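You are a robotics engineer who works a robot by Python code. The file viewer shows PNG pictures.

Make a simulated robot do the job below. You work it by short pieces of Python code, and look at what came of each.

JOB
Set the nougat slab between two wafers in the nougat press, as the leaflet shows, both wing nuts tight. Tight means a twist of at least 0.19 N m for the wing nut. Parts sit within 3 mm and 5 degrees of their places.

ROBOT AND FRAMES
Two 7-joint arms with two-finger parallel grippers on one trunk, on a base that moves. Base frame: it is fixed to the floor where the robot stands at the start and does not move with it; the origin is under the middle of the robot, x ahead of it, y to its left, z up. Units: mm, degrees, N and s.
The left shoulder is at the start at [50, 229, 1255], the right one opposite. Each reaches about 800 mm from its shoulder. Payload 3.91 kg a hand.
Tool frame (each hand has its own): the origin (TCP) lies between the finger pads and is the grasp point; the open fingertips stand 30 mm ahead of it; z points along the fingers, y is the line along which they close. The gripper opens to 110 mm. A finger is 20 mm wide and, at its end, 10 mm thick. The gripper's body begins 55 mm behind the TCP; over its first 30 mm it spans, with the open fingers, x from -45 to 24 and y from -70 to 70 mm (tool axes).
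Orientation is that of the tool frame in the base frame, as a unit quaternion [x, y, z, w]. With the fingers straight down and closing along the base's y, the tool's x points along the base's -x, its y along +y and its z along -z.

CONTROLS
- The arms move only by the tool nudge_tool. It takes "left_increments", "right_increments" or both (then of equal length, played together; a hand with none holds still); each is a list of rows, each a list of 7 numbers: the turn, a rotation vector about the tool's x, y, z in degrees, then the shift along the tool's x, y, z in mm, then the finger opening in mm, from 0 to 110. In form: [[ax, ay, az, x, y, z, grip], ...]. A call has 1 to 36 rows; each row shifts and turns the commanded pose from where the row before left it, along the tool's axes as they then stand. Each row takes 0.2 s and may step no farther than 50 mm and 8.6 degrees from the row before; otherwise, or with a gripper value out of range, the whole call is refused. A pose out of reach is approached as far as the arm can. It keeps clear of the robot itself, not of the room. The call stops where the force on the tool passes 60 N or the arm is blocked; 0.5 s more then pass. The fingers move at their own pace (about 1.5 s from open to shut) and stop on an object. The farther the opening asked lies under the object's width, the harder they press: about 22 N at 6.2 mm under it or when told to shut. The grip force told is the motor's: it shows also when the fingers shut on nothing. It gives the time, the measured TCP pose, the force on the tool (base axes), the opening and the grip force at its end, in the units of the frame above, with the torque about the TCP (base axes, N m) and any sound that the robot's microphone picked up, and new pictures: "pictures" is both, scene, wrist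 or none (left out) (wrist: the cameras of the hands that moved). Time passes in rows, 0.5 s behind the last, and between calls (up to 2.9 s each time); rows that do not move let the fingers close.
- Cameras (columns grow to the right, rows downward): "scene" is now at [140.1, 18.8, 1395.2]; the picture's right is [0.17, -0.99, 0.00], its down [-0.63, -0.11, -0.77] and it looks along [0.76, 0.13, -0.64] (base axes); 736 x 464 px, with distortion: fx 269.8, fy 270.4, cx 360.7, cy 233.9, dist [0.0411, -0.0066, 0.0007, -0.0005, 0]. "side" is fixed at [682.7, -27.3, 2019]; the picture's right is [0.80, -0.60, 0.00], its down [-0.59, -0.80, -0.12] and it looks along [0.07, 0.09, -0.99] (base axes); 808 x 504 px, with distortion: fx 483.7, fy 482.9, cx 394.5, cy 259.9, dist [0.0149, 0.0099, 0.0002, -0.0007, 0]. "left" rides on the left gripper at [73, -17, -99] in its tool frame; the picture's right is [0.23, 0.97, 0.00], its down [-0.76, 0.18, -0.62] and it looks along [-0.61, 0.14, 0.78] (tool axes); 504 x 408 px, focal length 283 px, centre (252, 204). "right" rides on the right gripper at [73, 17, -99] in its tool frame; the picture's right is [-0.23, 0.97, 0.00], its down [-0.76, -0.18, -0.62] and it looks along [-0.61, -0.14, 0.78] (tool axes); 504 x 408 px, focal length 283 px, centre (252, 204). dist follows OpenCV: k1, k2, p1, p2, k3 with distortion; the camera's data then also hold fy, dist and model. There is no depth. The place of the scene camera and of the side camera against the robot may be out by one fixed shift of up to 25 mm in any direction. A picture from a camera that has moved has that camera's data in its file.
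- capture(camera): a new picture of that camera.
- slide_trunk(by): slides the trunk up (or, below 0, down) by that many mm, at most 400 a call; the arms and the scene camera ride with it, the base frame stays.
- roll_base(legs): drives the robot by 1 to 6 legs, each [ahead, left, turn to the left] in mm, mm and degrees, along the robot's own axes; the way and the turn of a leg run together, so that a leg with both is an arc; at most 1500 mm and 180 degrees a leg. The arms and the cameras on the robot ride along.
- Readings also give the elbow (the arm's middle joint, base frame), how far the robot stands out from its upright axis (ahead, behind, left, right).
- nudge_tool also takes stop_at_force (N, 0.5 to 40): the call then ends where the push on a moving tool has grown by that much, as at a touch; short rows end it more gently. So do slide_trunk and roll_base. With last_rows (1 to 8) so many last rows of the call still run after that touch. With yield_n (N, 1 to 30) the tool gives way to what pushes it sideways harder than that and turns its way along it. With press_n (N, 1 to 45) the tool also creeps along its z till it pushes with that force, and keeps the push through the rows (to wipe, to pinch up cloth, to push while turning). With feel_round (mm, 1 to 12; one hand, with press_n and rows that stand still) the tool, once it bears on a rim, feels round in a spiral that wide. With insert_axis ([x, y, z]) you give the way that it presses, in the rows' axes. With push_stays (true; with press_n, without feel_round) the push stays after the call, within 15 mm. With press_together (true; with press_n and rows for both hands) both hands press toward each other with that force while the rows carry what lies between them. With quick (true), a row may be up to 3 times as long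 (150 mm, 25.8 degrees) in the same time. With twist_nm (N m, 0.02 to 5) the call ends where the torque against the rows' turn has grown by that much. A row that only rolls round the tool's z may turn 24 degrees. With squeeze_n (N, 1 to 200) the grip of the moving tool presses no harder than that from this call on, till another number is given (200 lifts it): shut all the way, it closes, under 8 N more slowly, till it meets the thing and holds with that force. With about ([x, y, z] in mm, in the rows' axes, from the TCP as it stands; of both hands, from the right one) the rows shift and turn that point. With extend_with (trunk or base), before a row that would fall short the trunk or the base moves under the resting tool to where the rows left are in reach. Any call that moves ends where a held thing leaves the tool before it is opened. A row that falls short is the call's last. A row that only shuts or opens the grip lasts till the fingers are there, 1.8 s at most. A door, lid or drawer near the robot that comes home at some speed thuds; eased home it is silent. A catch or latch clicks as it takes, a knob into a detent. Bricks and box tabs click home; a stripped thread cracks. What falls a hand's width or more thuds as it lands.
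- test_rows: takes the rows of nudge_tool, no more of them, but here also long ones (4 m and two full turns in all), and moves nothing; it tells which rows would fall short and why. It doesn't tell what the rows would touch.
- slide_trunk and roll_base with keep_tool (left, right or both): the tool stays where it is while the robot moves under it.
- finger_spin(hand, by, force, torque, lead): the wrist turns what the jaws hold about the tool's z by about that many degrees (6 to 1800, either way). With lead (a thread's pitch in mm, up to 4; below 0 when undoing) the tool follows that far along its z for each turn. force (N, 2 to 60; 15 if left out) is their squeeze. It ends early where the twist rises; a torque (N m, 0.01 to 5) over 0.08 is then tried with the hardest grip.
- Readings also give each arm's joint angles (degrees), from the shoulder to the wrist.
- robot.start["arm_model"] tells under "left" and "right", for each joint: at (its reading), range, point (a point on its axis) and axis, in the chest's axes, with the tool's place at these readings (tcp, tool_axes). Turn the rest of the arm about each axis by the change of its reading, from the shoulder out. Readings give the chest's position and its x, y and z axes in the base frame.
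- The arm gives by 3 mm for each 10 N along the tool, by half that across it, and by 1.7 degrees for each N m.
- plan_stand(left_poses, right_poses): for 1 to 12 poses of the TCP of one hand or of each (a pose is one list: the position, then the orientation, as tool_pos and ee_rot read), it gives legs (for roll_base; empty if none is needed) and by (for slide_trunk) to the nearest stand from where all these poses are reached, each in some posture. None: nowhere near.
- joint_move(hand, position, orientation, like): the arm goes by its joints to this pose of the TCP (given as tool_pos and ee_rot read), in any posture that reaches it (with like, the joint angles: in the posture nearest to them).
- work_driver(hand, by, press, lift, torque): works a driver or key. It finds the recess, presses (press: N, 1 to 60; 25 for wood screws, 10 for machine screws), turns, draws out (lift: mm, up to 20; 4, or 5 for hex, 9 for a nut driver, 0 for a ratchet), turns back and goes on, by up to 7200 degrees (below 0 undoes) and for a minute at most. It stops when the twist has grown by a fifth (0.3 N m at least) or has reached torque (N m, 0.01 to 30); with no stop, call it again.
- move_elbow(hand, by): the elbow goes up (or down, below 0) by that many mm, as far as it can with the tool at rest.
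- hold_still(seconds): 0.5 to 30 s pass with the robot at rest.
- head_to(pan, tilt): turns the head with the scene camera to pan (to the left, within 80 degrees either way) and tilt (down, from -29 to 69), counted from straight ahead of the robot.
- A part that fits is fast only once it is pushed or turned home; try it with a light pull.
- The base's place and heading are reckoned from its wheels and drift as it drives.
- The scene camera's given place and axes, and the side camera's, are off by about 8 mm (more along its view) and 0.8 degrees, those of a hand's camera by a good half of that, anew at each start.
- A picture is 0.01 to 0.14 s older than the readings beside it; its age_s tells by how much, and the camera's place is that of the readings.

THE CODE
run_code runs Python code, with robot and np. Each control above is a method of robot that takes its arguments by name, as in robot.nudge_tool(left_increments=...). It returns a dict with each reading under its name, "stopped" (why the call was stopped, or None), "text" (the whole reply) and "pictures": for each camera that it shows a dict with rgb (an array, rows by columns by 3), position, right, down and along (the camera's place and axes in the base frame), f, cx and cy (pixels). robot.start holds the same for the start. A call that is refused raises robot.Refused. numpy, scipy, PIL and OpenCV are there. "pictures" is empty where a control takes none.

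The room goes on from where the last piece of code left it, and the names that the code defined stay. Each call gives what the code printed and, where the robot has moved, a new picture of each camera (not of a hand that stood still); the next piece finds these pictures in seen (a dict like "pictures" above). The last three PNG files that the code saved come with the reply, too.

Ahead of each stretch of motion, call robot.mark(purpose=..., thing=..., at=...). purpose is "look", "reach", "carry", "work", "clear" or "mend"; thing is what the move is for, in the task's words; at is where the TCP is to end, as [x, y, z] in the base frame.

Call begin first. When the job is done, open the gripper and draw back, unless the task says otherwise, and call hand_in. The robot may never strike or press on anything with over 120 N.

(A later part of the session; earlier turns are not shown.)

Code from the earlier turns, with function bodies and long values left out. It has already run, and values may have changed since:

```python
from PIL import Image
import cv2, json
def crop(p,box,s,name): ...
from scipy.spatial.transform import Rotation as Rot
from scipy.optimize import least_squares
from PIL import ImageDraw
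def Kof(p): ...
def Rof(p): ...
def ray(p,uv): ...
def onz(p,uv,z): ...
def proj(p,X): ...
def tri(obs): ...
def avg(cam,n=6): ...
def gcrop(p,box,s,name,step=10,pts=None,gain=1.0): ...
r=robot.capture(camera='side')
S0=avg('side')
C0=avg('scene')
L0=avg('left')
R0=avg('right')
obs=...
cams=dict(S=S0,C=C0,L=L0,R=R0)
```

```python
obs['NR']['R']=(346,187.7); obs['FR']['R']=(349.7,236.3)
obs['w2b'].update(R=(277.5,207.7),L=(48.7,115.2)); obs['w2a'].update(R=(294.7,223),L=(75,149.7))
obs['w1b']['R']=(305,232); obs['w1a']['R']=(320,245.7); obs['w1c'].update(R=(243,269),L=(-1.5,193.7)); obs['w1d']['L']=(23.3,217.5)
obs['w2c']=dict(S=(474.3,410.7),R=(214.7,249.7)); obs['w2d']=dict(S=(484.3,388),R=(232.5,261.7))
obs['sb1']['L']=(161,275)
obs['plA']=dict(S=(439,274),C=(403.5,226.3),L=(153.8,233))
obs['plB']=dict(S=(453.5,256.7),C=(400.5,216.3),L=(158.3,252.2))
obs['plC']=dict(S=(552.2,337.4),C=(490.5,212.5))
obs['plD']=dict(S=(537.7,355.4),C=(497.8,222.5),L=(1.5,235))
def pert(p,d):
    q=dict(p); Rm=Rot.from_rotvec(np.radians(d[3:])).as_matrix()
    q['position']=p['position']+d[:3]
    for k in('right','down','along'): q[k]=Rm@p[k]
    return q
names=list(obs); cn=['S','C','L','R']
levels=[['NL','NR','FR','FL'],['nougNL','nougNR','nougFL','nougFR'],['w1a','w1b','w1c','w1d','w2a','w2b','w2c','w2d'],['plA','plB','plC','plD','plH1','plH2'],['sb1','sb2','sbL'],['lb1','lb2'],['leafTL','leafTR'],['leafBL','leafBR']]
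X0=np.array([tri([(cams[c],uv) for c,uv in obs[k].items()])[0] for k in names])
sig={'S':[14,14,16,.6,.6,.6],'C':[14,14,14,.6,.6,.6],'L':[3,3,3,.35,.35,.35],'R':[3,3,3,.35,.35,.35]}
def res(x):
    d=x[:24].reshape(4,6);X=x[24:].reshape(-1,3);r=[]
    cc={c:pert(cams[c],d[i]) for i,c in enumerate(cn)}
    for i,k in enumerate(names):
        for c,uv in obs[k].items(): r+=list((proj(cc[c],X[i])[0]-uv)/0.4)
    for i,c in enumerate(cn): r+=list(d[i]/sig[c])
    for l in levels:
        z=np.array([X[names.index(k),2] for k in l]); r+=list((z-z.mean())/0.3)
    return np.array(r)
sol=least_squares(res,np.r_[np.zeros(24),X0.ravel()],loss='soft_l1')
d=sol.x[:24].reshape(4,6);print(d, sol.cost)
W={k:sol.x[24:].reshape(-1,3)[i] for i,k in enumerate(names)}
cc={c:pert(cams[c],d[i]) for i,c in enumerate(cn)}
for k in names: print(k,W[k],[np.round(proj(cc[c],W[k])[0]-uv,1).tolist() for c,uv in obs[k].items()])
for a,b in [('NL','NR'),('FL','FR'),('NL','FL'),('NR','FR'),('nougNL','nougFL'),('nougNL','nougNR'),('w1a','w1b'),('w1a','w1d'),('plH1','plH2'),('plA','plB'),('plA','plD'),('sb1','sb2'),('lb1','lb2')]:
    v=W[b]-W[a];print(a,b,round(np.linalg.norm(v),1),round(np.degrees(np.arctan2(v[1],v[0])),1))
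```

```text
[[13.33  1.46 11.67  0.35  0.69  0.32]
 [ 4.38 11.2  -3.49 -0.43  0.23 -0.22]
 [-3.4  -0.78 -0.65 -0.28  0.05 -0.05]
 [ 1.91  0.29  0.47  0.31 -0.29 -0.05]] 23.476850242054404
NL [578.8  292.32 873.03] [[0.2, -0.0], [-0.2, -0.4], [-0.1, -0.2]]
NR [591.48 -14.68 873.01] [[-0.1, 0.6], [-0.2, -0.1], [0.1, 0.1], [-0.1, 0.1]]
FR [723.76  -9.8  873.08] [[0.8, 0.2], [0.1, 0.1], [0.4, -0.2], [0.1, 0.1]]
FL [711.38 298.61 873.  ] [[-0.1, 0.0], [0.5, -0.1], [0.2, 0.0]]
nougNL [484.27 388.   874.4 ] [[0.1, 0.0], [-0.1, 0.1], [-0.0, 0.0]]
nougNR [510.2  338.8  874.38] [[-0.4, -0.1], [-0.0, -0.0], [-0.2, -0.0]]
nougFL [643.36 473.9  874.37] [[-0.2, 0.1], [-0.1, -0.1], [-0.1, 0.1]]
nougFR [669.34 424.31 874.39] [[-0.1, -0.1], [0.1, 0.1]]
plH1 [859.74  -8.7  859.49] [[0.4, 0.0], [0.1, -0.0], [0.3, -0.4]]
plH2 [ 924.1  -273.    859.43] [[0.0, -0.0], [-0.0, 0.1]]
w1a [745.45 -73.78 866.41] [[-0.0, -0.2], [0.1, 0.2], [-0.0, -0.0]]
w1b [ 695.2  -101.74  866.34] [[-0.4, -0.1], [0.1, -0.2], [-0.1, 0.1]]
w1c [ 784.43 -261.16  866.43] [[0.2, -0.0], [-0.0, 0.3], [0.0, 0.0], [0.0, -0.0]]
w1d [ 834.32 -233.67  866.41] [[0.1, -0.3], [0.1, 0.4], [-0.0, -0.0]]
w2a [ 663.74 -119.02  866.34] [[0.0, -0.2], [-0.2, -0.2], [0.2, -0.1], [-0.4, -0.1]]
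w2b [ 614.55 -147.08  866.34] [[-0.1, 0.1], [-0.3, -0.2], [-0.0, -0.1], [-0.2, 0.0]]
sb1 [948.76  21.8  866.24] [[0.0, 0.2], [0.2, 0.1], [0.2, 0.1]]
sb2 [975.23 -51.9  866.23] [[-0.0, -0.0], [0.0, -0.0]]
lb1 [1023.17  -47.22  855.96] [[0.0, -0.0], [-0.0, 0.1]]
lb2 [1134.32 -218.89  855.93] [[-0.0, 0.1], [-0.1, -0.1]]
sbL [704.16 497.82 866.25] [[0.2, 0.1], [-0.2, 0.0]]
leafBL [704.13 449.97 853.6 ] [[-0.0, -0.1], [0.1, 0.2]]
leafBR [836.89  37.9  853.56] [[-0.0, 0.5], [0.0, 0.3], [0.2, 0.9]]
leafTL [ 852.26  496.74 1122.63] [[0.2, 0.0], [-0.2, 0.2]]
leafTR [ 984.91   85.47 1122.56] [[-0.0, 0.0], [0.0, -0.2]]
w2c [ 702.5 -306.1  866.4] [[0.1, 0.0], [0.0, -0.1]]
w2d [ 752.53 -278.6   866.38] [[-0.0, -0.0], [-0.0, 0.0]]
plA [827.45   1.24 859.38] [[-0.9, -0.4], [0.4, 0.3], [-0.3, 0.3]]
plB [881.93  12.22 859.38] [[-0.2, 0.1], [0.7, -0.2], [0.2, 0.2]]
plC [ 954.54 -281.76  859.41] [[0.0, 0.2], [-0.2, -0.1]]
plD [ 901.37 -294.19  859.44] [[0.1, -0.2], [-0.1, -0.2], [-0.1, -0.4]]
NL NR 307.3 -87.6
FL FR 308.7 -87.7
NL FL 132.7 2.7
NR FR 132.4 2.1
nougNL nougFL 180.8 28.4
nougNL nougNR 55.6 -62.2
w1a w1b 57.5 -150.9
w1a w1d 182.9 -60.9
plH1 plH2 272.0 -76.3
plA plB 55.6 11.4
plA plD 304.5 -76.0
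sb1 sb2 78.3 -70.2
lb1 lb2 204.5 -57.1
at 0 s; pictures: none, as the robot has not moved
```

```python
def ortho(p,z,xr,yr,s,name=None,grid=100,pts=None,gain=1):
    xs=np.arange(xr[1],xr[0],-1/s); ys=np.arange(yr[1],yr[0],-1/s)
    X,Y=np.meshgrid(xs,ys,indexing='ij'); Pn=np.stack([X,Y,np.full_like(X,z)],-1).reshape(-1,3)
    c=(Pn-p['position'])@Rof(p).T; x=c[:,0]/c[:,2];y=c[:,1]/c[:,2]
    dd=p.get('dist',None)
    if dd is not None:
        r2=x*x+y*y; k=1+dd[0]*r2+dd[1]*r2**2
        x,y=x*k+2*dd[2]*x*y+dd[3]*(r2+2*x*x), y*k+dd[2]*(r2+2*y*y)+2*dd[3]*x*y
    u=(x*p['f']+p['cx']);v=(y*p.get('fy',p['f'])+p['cy']); u[c[:,2]<=0]=-10
    a=cv2.remap(p['rgb'],u.reshape(X.shape).astype(np.float32),v.reshape(X.shape).astype(np.float32),cv2.INTER_CUBIC)
    if gain!=1: a=np.clip(a.astype(float)*gain,0,255).astype(np.uint8)
    if name:
        im=Image.fromarray(a);d=ImageDraw.Draw(im)
        if grid:
            for gx in np.arange(np.ceil(xr[0]/grid)*grid,xr[1],grid):
                d.line([(0,(xr[1]-gx)*s),(im.width,(xr[1]-gx)*s)],fill=(255,90,90),width=1); d.text((2,(xr[1]-gx)*s),str(int(gx)),fill=(255,255,0))
            for gy in np.arange(np.ceil(yr[0]/grid)*grid,yr[1],grid):
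                d.line([((yr[1]-gy)*s,0),((yr[1]-gy)*s,im.height)],fill=(255,90,90),width=1); d.text(((yr[1]-gy)*s+2,2),str(int(gy)),fill=(255,255,0))
        if pts is not None:
            for q in pts:
                x=(yr[1]-q[1])*s;y=(xr[1]-q[0])*s; d.ellipse([x-2,y-2,x+2,y+2],outline=(0,255,0))
        im.save(name)
    return a
ortho(cc['S'],853,(100,1400),(-800,800),0.85,'a.png',pts=[W[k] for k in('leafTL','leafTR','leafBL','leafBR')])
gcrop(S0,(330,40,460,160),8,'b.png')
for uv in [(189.5,222),(345,50),(735,360),(369.5,83),(429.5,134)]: print(uv,onz(cc['S'],uv,853))
for uv in [(181,325),(648,300)]: print(onz(cc['C'],uv,853))
Image.fromarray(S0['rgb']).crop((0,180,400,504)).resize((1200,972),Image.BICUBIC).save('c.png')
```

```text
(189.5, 222) [408.92 468.4  853.  ]
(345, 50) [981.32 605.95 853.  ]
(735, 360) [1267.71 -573.72  853.  ]
(369.5, 83) [979.87 496.52 853.  ]
(429.5, 134) [1022.4   297.28  853.  ]
[407.18 465.25 853.  ]
[ 655.21 -575.85  853.  ]
at 0 s; pictures: a.png, b.png, c.png
```

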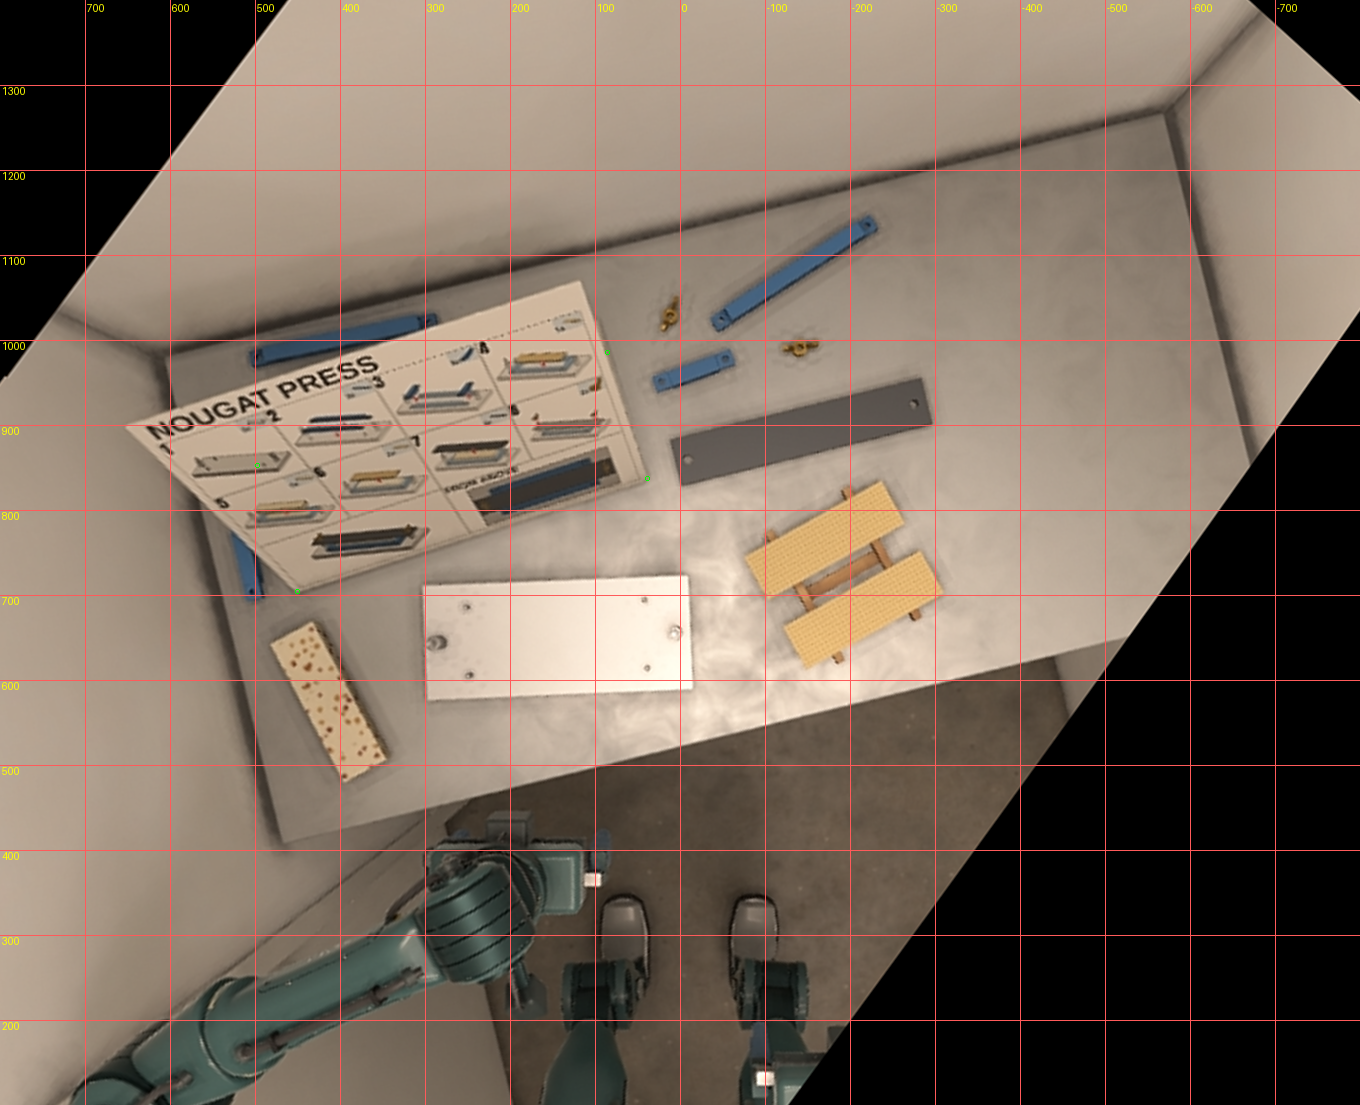

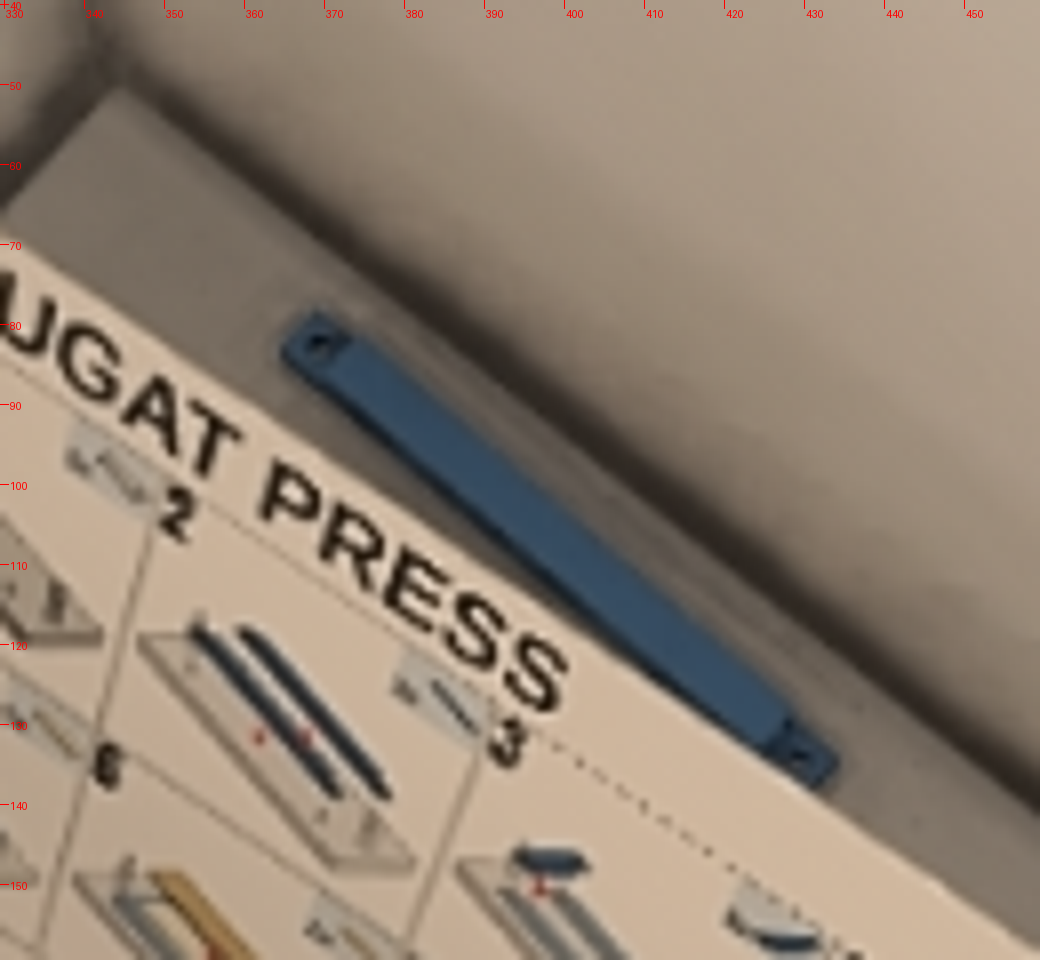

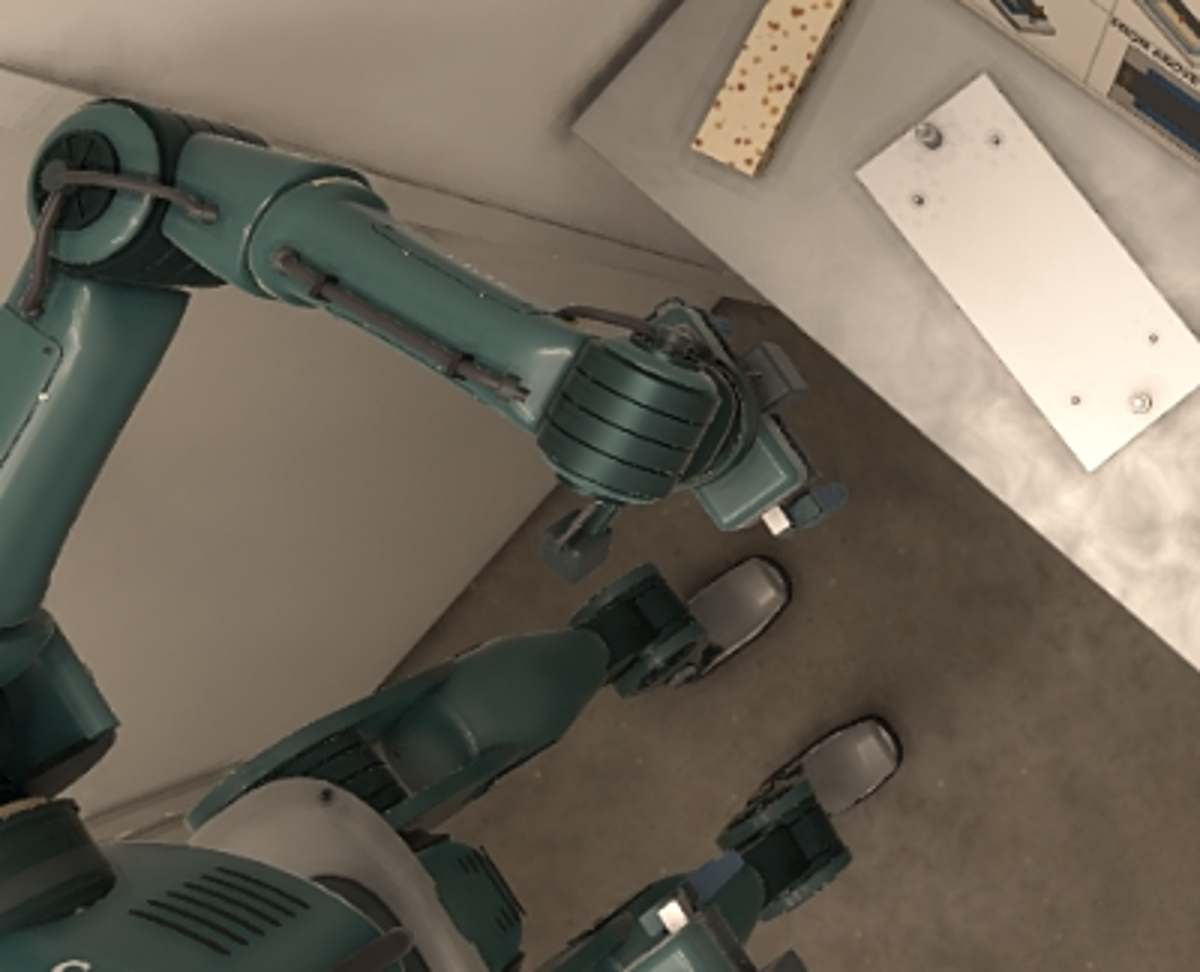

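```python
gcrop(C0,(0,0,368,464),3,'a.png',step=20,gain=1.3)
gcrop(C0,(368,0,736,464),3,'b.png',step=20,gain=1.3)
gcrop(S0,(0,330,320,504),4,'c.png',step=20,gain=1.8)
```

```text
at 0 s; pictures: a.png, b.png, c.png
```

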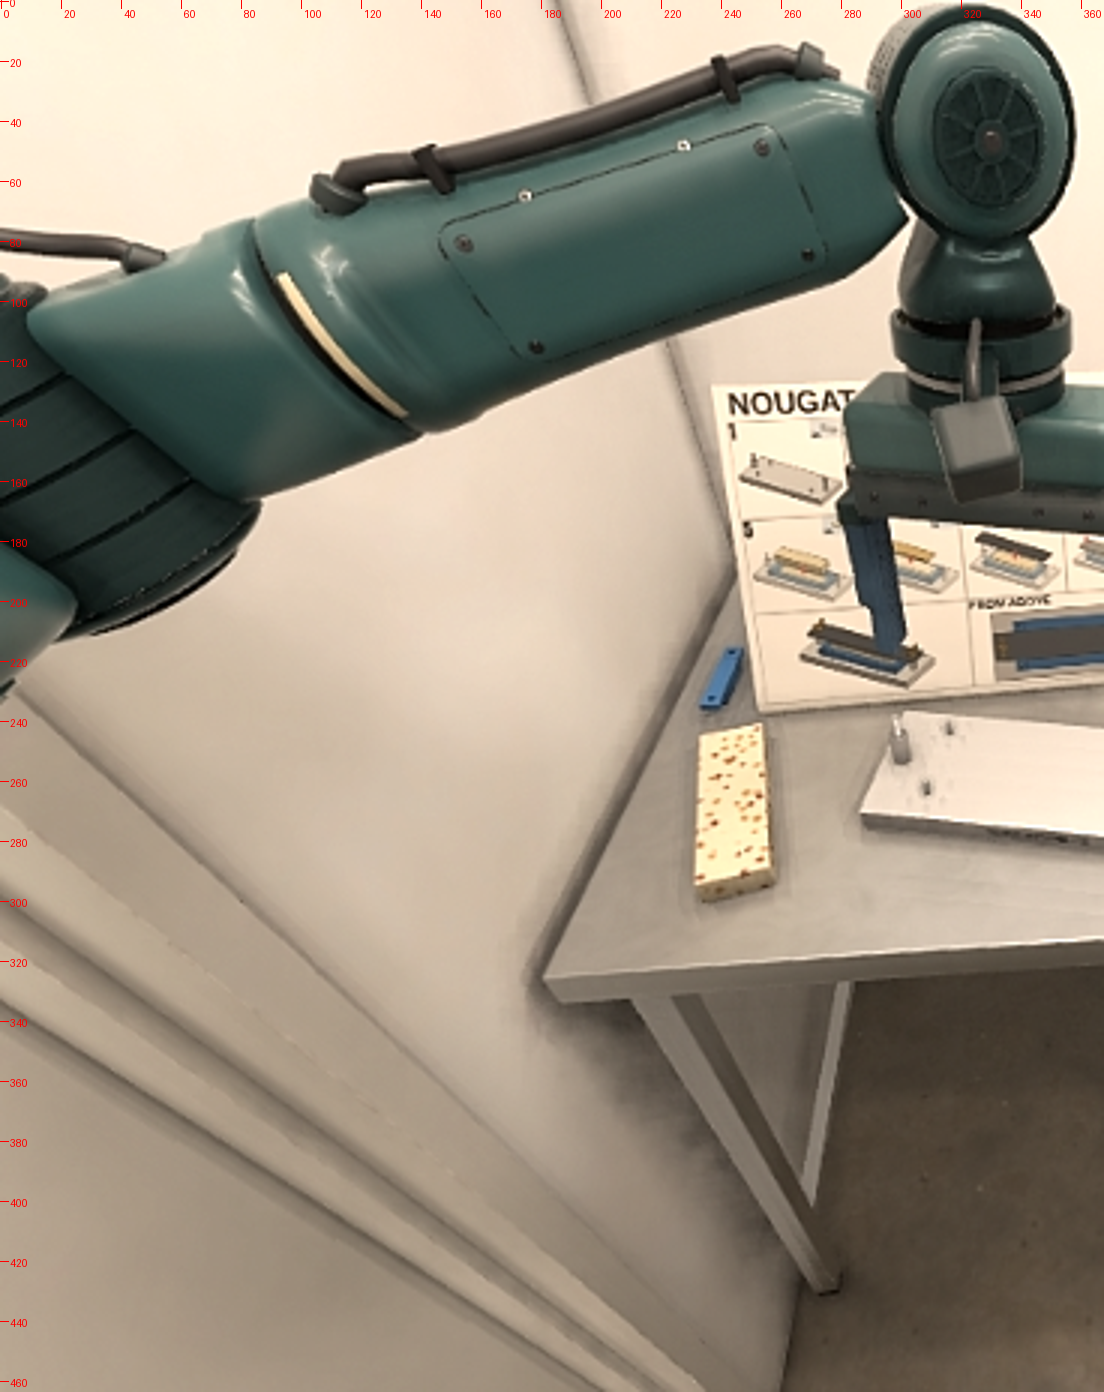

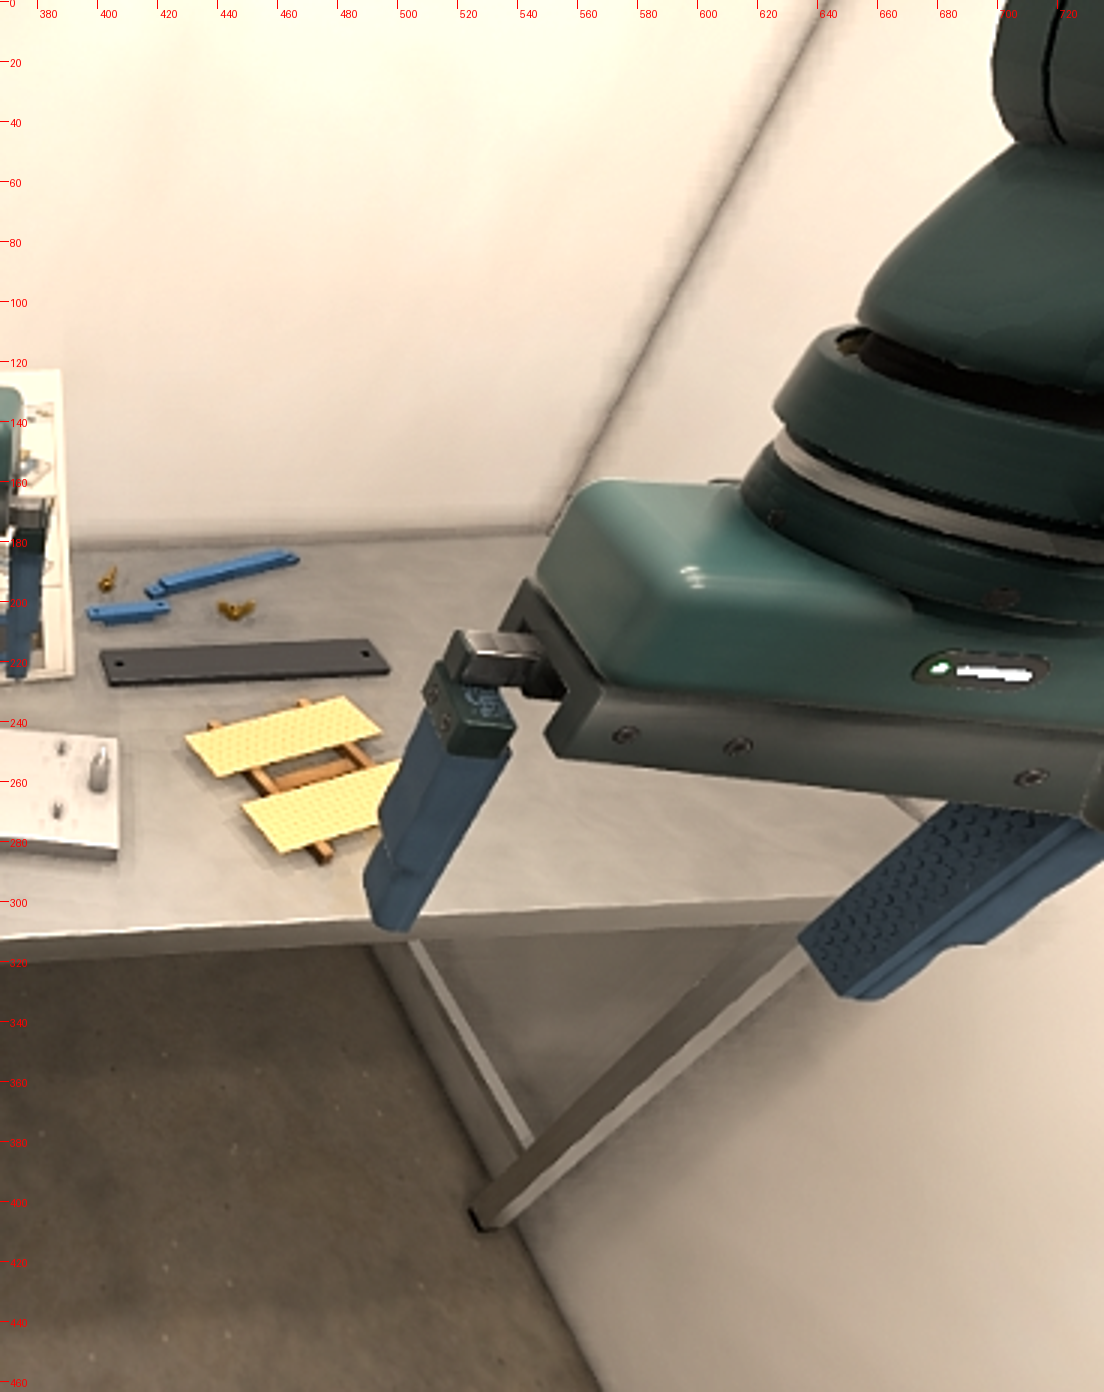

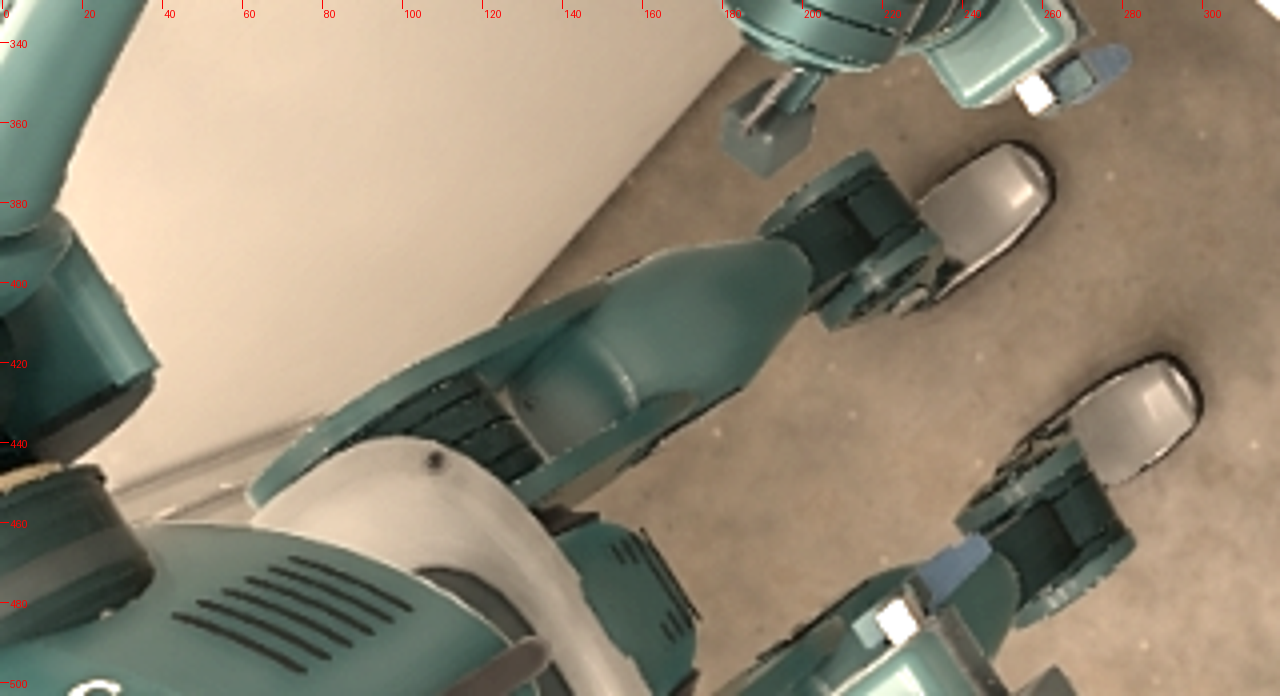

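```python
ZT=852.
e=[onz(cc['C'],uv,ZT) for uv in [(181,325),(368,312.5),(500,305),(640,297.5)]]
e=np.array(e);print(e); 
dv=e[0]-e[-1]; TH=np.degrees(np.arctan2(-dv[0],dv[1]));print('table angle',TH)
T0=np.array([408,467,0.]); TH=13.6
Ut=np.array([np.cos(np.radians(TH)),np.sin(np.radians(TH)),0]);Vt=np.array([-Ut[1],Ut[0],0]);RT=np.array([Ut,Vt,[0,0,1]])
def tt(X): return (np.array(X)-T0)@RT.T
def bb(U): return np.array(U)@RT+T0
print('front edge',tt(e))
for n,c,uvs,z in [('leftfloor','C',[(260,460),(266,428)],0),('leftfloor','S',[(130,405),(183,343)],0),('rightfloor','C',[(568,463),(490,316)],0),
   ('back edge','C',[(400,183.5),(540,177.5)],ZT),('table corners','S',[(189.5,222),(344.5,50.5),(735,360)],ZT),('legs','C',[(276,431),(526,409)],0),('toes','S',[(262,370),(298,423)],30),('knee','S',[(228,382),(276,455)],480),('pelvis','S',[(170,475)],850),('belly','S',[(135,462)],1000)]:
    print(n,c,[ (tt(onz(cc[c],uv,z)).round(), onz(cc[c],uv,z).round()) for uv in uvs])
def vline(obs):
    def f(x):
        r=[]
        for c,uv in obs:
            o,v=ray(cc[c],uv); n=np.array([-v[1],v[0]]);n/=np.linalg.norm(n); r.append(n@(x-o[:2]))
        return r
    s=least_squares(f,[1000,0]);return s.x,np.round(s.fun,1)
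a=np.array(S0['rgb'],float).sum(2)
for v in (2,10,20,30,40): print(v,320+np.argmin(cv2.GaussianBlur(a,(0,0),.8)[v,320:350]),end=';')
for u in (750,770,790,805): print(u,350+np.argmin(cv2.GaussianBlur(a,(0,0),.8)[350:375,u]),end=';')
a=np.array(C0['rgb'],float).sum(2)
print()
for v,u0 in ((2,186),(20,192),(30,195),(120,223),(150,233),(170,239)): print(v,u0-6+np.argmin(cv2.GaussianBlur(a,(0,0),.8)[v,u0-6:u0+6]),end=';')
for v,u0 in ((2,643),(50,619),(100,594),(150,567)): print(v,u0-8+np.argmin(cv2.GaussianBlur(a,(0,0),.8)[v,u0-8:u0+8]),end=';')
print()
for k in W: print(k,tt(W[k]).round())
```

```text
[[ 407.67  466.06  852.  ]
 [ 503.64   68.86  852.  ]
 [ 578.09 -234.28  852.  ]
 [ 660.81 -563.29  852.  ]]
table angle 13.816314023296213
front edge [[   -0.54    -0.84   852.  ]
 [   -0.66  -409.47   852.  ]
 [    0.42  -721.61   852.  ]
 [    3.46 -1060.85   852.  ]]
leftfloor C [(array([-65.,   5.,   0.]), array([343., 456.,   0.])), (array([38.,  3.,  0.]), array([444., 479.,   0.]))]
leftfloor S [(array([-829.,   63.,    0.]), array([-413.,  334.,    0.])), (array([-508.,   70.,    0.]), array([-102.,  415.,    0.]))]
rightfloor C [(array([ -154., -1205.,     0.]), array([ 542., -740.,    0.])), (array([  497., -1194.,     0.]), array([1172., -577.,    0.]))]
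back edge C [(array([ 580., -592.,  852.]), array([1111.,   28.,  852.])), (array([  588., -1169.,   852.]), array([1255., -531.,  852.]))]
table corners S [(array([  1.,   2., 852.]), array([409., 469., 852.])), (array([588.,   1., 852.]), array([980., 606., 852.])), (array([  591., -1214.,   852.]), array([1268., -574.,  852.]))]
legs C [(array([ 24., -41.,   0.]), array([441., 433.,   0.])), (array([   31., -1143.,     0.]), array([ 707., -637.,    0.]))]
toes S [(array([-371., -259.,   30.]), array([109., 128.,  30.])), (array([-432., -509.,   30.]), array([ 108., -130.,   30.]))]
knee S [(array([-347., -267.,  480.]), array([134., 126., 480.])), (array([-413., -529.,  480.]), array([ 131., -144.,  480.]))]
pelvis S [(array([-467., -374.,  850.]), array([ 42.,  -7., 850.]))]
belly S [(array([-414., -324., 1000.]), array([  81.,   55., 1000.]))]
2 333;10 334;20 336;30 338;40 341;750 362;770 364;790 367;805 369;
2 186;20 192;30 195;120 224;150 233;170 240;2 642;50 617;100 591;150 564;
NL [ 125. -210.  873.]
NR [  65. -511.  873.]
FR [ 195. -538.  873.]
FL [ 255. -235.  873.]
nougNL [ 56. -95. 874.]
nougNR [  69. -149.  874.]
nougFL [230. -49. 874.]
nougFR [ 244. -103.  874.]
plH1 [ 327. -569.  859.]
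plH2 [ 328. -841.  859.]
w1a [ 201. -605.  866.]
w1b [ 145. -620.  866.]
w1c [ 195. -796.  866.]
w1d [ 250. -781.  866.]
w2a [ 111. -630.  866.]
w2b [  56. -645.  866.]
sb1 [ 421. -560.  866.]
sb2 [ 429. -638.  866.]
lb1 [ 477. -644.  856.]
lb2 [ 545. -837.  856.]
sbL [295. -40. 866.]
leafBL [284. -86. 854.]
leafBR [ 316. -518.  854.]
leafTL [ 439.  -76. 1123.]
leafTR [ 471. -506. 1123.]
w2c [ 104. -821.  866.]
w2d [ 160. -806.  866.]
plA [ 298. -551.  859.]
plB [ 354. -553.  859.]
plC [ 355. -856.  859.]
plD [ 301. -856.  859.]
at 0 s; pictures: none, as the robot has not moved
```

```python
x,f=vline([('S',(333,2)),('S',(334.3,10)),('S',(336.3,20)),('S',(338.3,30)),('C',(186,2)),('C',(192,20)),('C',(195,30)),('C',(224,120)),('C',(233,150))]);print(x,f,tt([*x,0]))
x,f=vline([('S',(750,362)),('S',(770,364)),('S',(790,367)),('S',(805,369)),('C',(642,2)),('C',(617,50)),('C',(591,100)),('C',(564,150))]);print(x,f,tt([*x,0]))
print([m for m in dir(robot) if not m.startswith('_')])
for uv in [(236.6,232.2),(243.4,216.8)]: print(tt(onz(cc['C'],uv,866)))
for uv in [(369.7,82.3),(429.3,133.7)]: print(tt(onz(cc['S'],uv,858)))
for nm,uv in [('nutA',(500.7,222)),('nutB',(526.8,280.7))]: print(nm,onz(cc['S'],uv,862),tt(onz(cc['S'],uv,862)))
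for nm,uv,z in [('pinNL',(305.8,246.2),880),('pinFL',(331.5,226),880),('pinFR',(384,292.2),880),('pinNR',(358,313),880),('studR',(380,313.7),900),('studL',(309.5,225),900)]: print(nm,onz(cc['S'],uv,z),tt(onz(cc['S'],uv,z)))
def rectify(p,quad3,Wd,Ht,name):
    A,B,C_,D=quad3
    s,t=np.meshgrid(np.linspace(0,1,Wd),np.linspace(0,1,Ht))
    Pn=(A*(1-s[...,None])+B*s[...,None])*(1-t[...,None])+(D*(1-s[...,None])+C_*s[...,None])*t[...,None]
    uv=proj(p,Pn.reshape(-1,3)).astype(np.float32).reshape(Ht,Wd,2)
    Image.fromarray(cv2.remap(p['rgb'],uv[...,0],uv[...,1],cv2.INTER_LANCZOS4)).save(name)
rectify(cc['S'],[W['leafTL'],W['leafTR'],W['leafBR'],W['leafBL']],1400,1000,'a.png')
```

```text
[981.72 619.  ] [ 1.1  0.1 -0.3 -0.8  0.3  0.7  0.1  0.3 -1.3] [593.37  12.84   0.  ]
[1268.43 -572.86] [ 1.  -0.6 -0.1 -0.2 -0.7  0.   1.2 -0.5] [  591.79 -1213.03     0.  ]
['Refused', 'start']
[295.59 -39.97 866.  ]
[373.3  -40.22 866.  ]
[ 562.83 -106.83  858.  ]
[ 555.88 -309.56  858.  ]
nutA [1026.35   12.18  862.  ] [ 494.07 -587.47  862.  ]
nutB [ 988.97 -138.92  862.  ] [ 422.2  -725.54  862.  ]
pinNL [608.4  241.86 880.  ] [ 141.84 -265.95  880.  ]
pinFL [686.86 245.48 880.  ] [ 218.95 -280.88  880.  ]
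pinFR [694.98  41.05 880.  ] [ 178.77 -481.48  880.  ]
pinNR [616.38  37.64 880.  ] [ 101.58 -466.32  880.  ]
studR [658.09   4.99 900.  ] [ 134.44 -507.86  900.  ]
studL [646.26 273.72 900.  ] [ 186.14 -243.89  900.  ]
at 0 s; pictures: a.png
```

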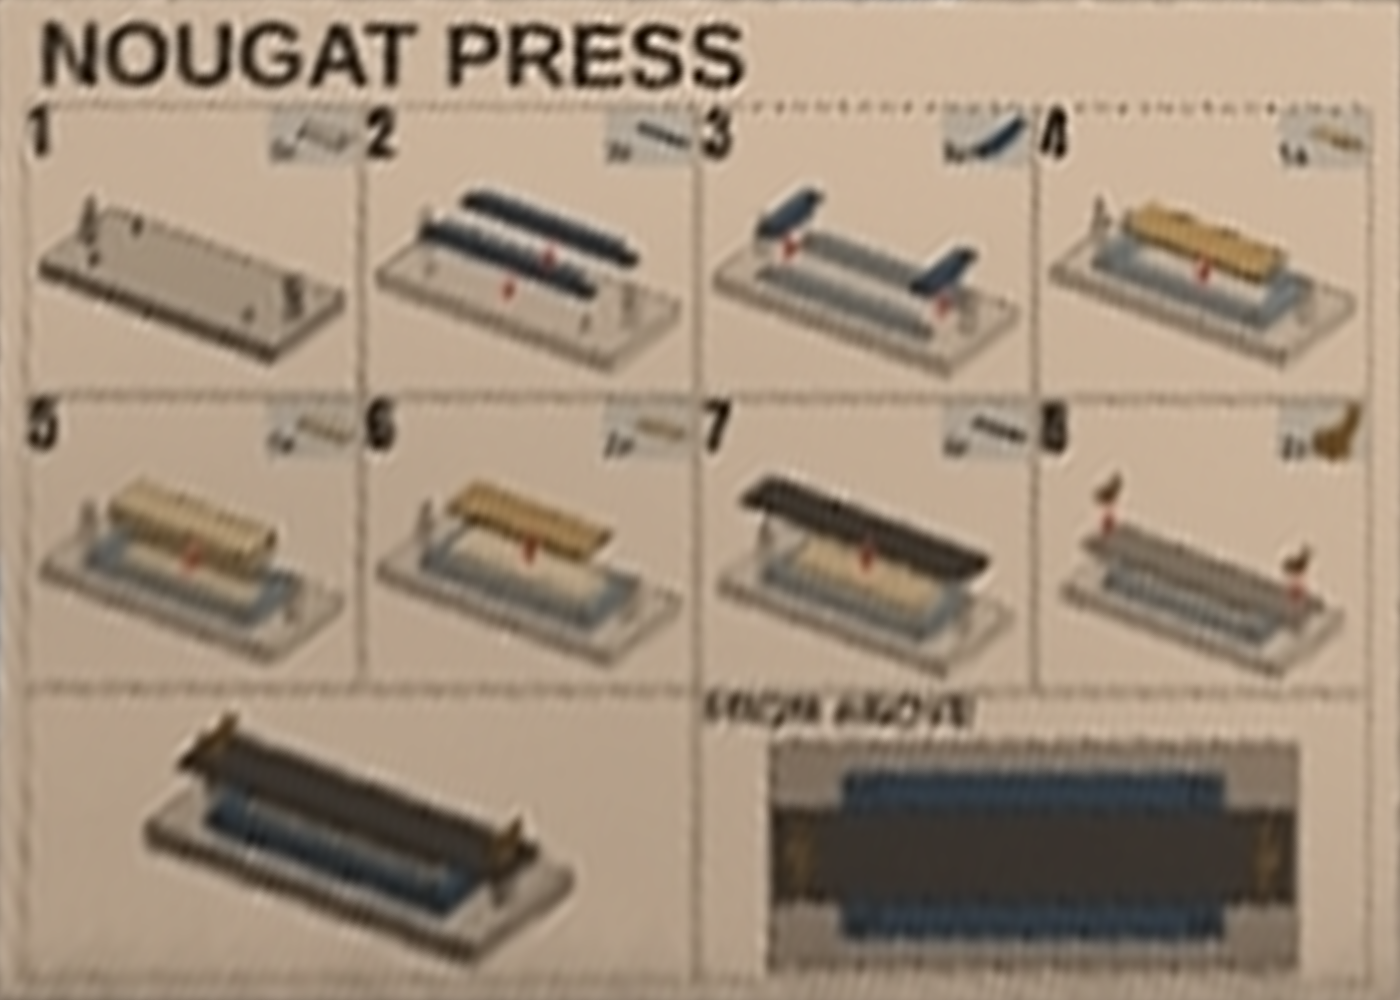

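```python
AM={h:{k:np.array(v,float) for k,v in robot.start['arm_model'][h].items()} for h in('left','right')}
def rodr(a,t):
    a=a/np.linalg.norm(a);K=np.array([[0,-a[2],a[1]],[a[2],0,-a[0]],[-a[1],a[0],0]]);return np.eye(3)+np.sin(t)*K+(1-np.cos(t))*K@K
def fk(h,q):
    m=AM[h];R_=np.eye(3);t=np.zeros(3);pts=[];axs=[]
    for i in range(7):
        p=R_@m['point'][i]+t;a=R_@m['axis'][i];pts.append(p);axs.append(a)
        Ri=rodr(a,np.radians(q[i]-m['at'][i]));R_=Ri@R_;t=Ri@(t-p)+p
    return R_@m['tcp']+t,R_@m['tool_axes'].T,np.array(pts),np.array(axs)
def Q2R(q): return Rot.from_quat(q).as_matrix()
def R2Q(R_): return Rot.from_matrix(R_).as_quat().tolist()
st=robot.start
def boxedges(lo,hi):
    c=np.array([[x,y,z] for x in(lo[0],hi[0]) for y in(lo[1],hi[1]) for z in(lo[2],hi[2])],float)
    return [(c[i],c[j]) for i in range(8) for j in range(i) if bin(i^j).count('1')==1]
def handboxes(h,g):
    s=-1 if h=='left' else 1
    return [((-10,g/2,0),(10,g/2+10,30)),((-10,-g/2-10,0),(10,-g/2,30)),((-10,g/2,-50),(10,g/2+15,0)),((-10,-g/2-15,-50),(10,-g/2,0)),
     ((-24,-62,-105),(24,62,-55)),((-45,-20,-85),(-24,20,-55)),((58,s*17-18,-128),(98,s*17+18,-92)),((-36,-36,-150),(36,36,-105)),((-42,-42,-232),(42,42,-148))]
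def overlay(p,segs,box,s,name,gain=1.5):
    a=np.clip(p['rgb'].astype(float)*gain,0,255).astype(np.uint8)
    im=Image.fromarray(a).crop(box);im=im.resize((int(im.width*s),int(im.height*s)),Image.BICUBIC);d=ImageDraw.Draw(im)
    for A,B in segs:
        Pn=np.linspace(A,B,6)
        if ((Pn-p['position'])@p['along']).min()<5: continue
        uv=(proj(p,Pn)-box[:2]+.5)*s; d.line([tuple(x) for x in uv],fill=(255,0,0))
    im.save(name)
segs=[]
for h in('left','right'):
    p=np.array(st[h+'_tool_pos']);R_=Q2R(st[h+'_ee_rot'])
    for lo,hi in handboxes(h,110): segs+=[(p+R_@a,p+R_@b) for a,b in boxedges(lo,hi)]
overlay(cc['S'],segs,(140,260,310,400),7,'a.png')
overlay(cc['C'],segs,(250,0,420,240),5,'b.png')
overlay(cc['C'],segs,(470,0,736,350),3.5,'c.png')
```

```text
at 0 s; pictures: a.png, b.png, c.png
```

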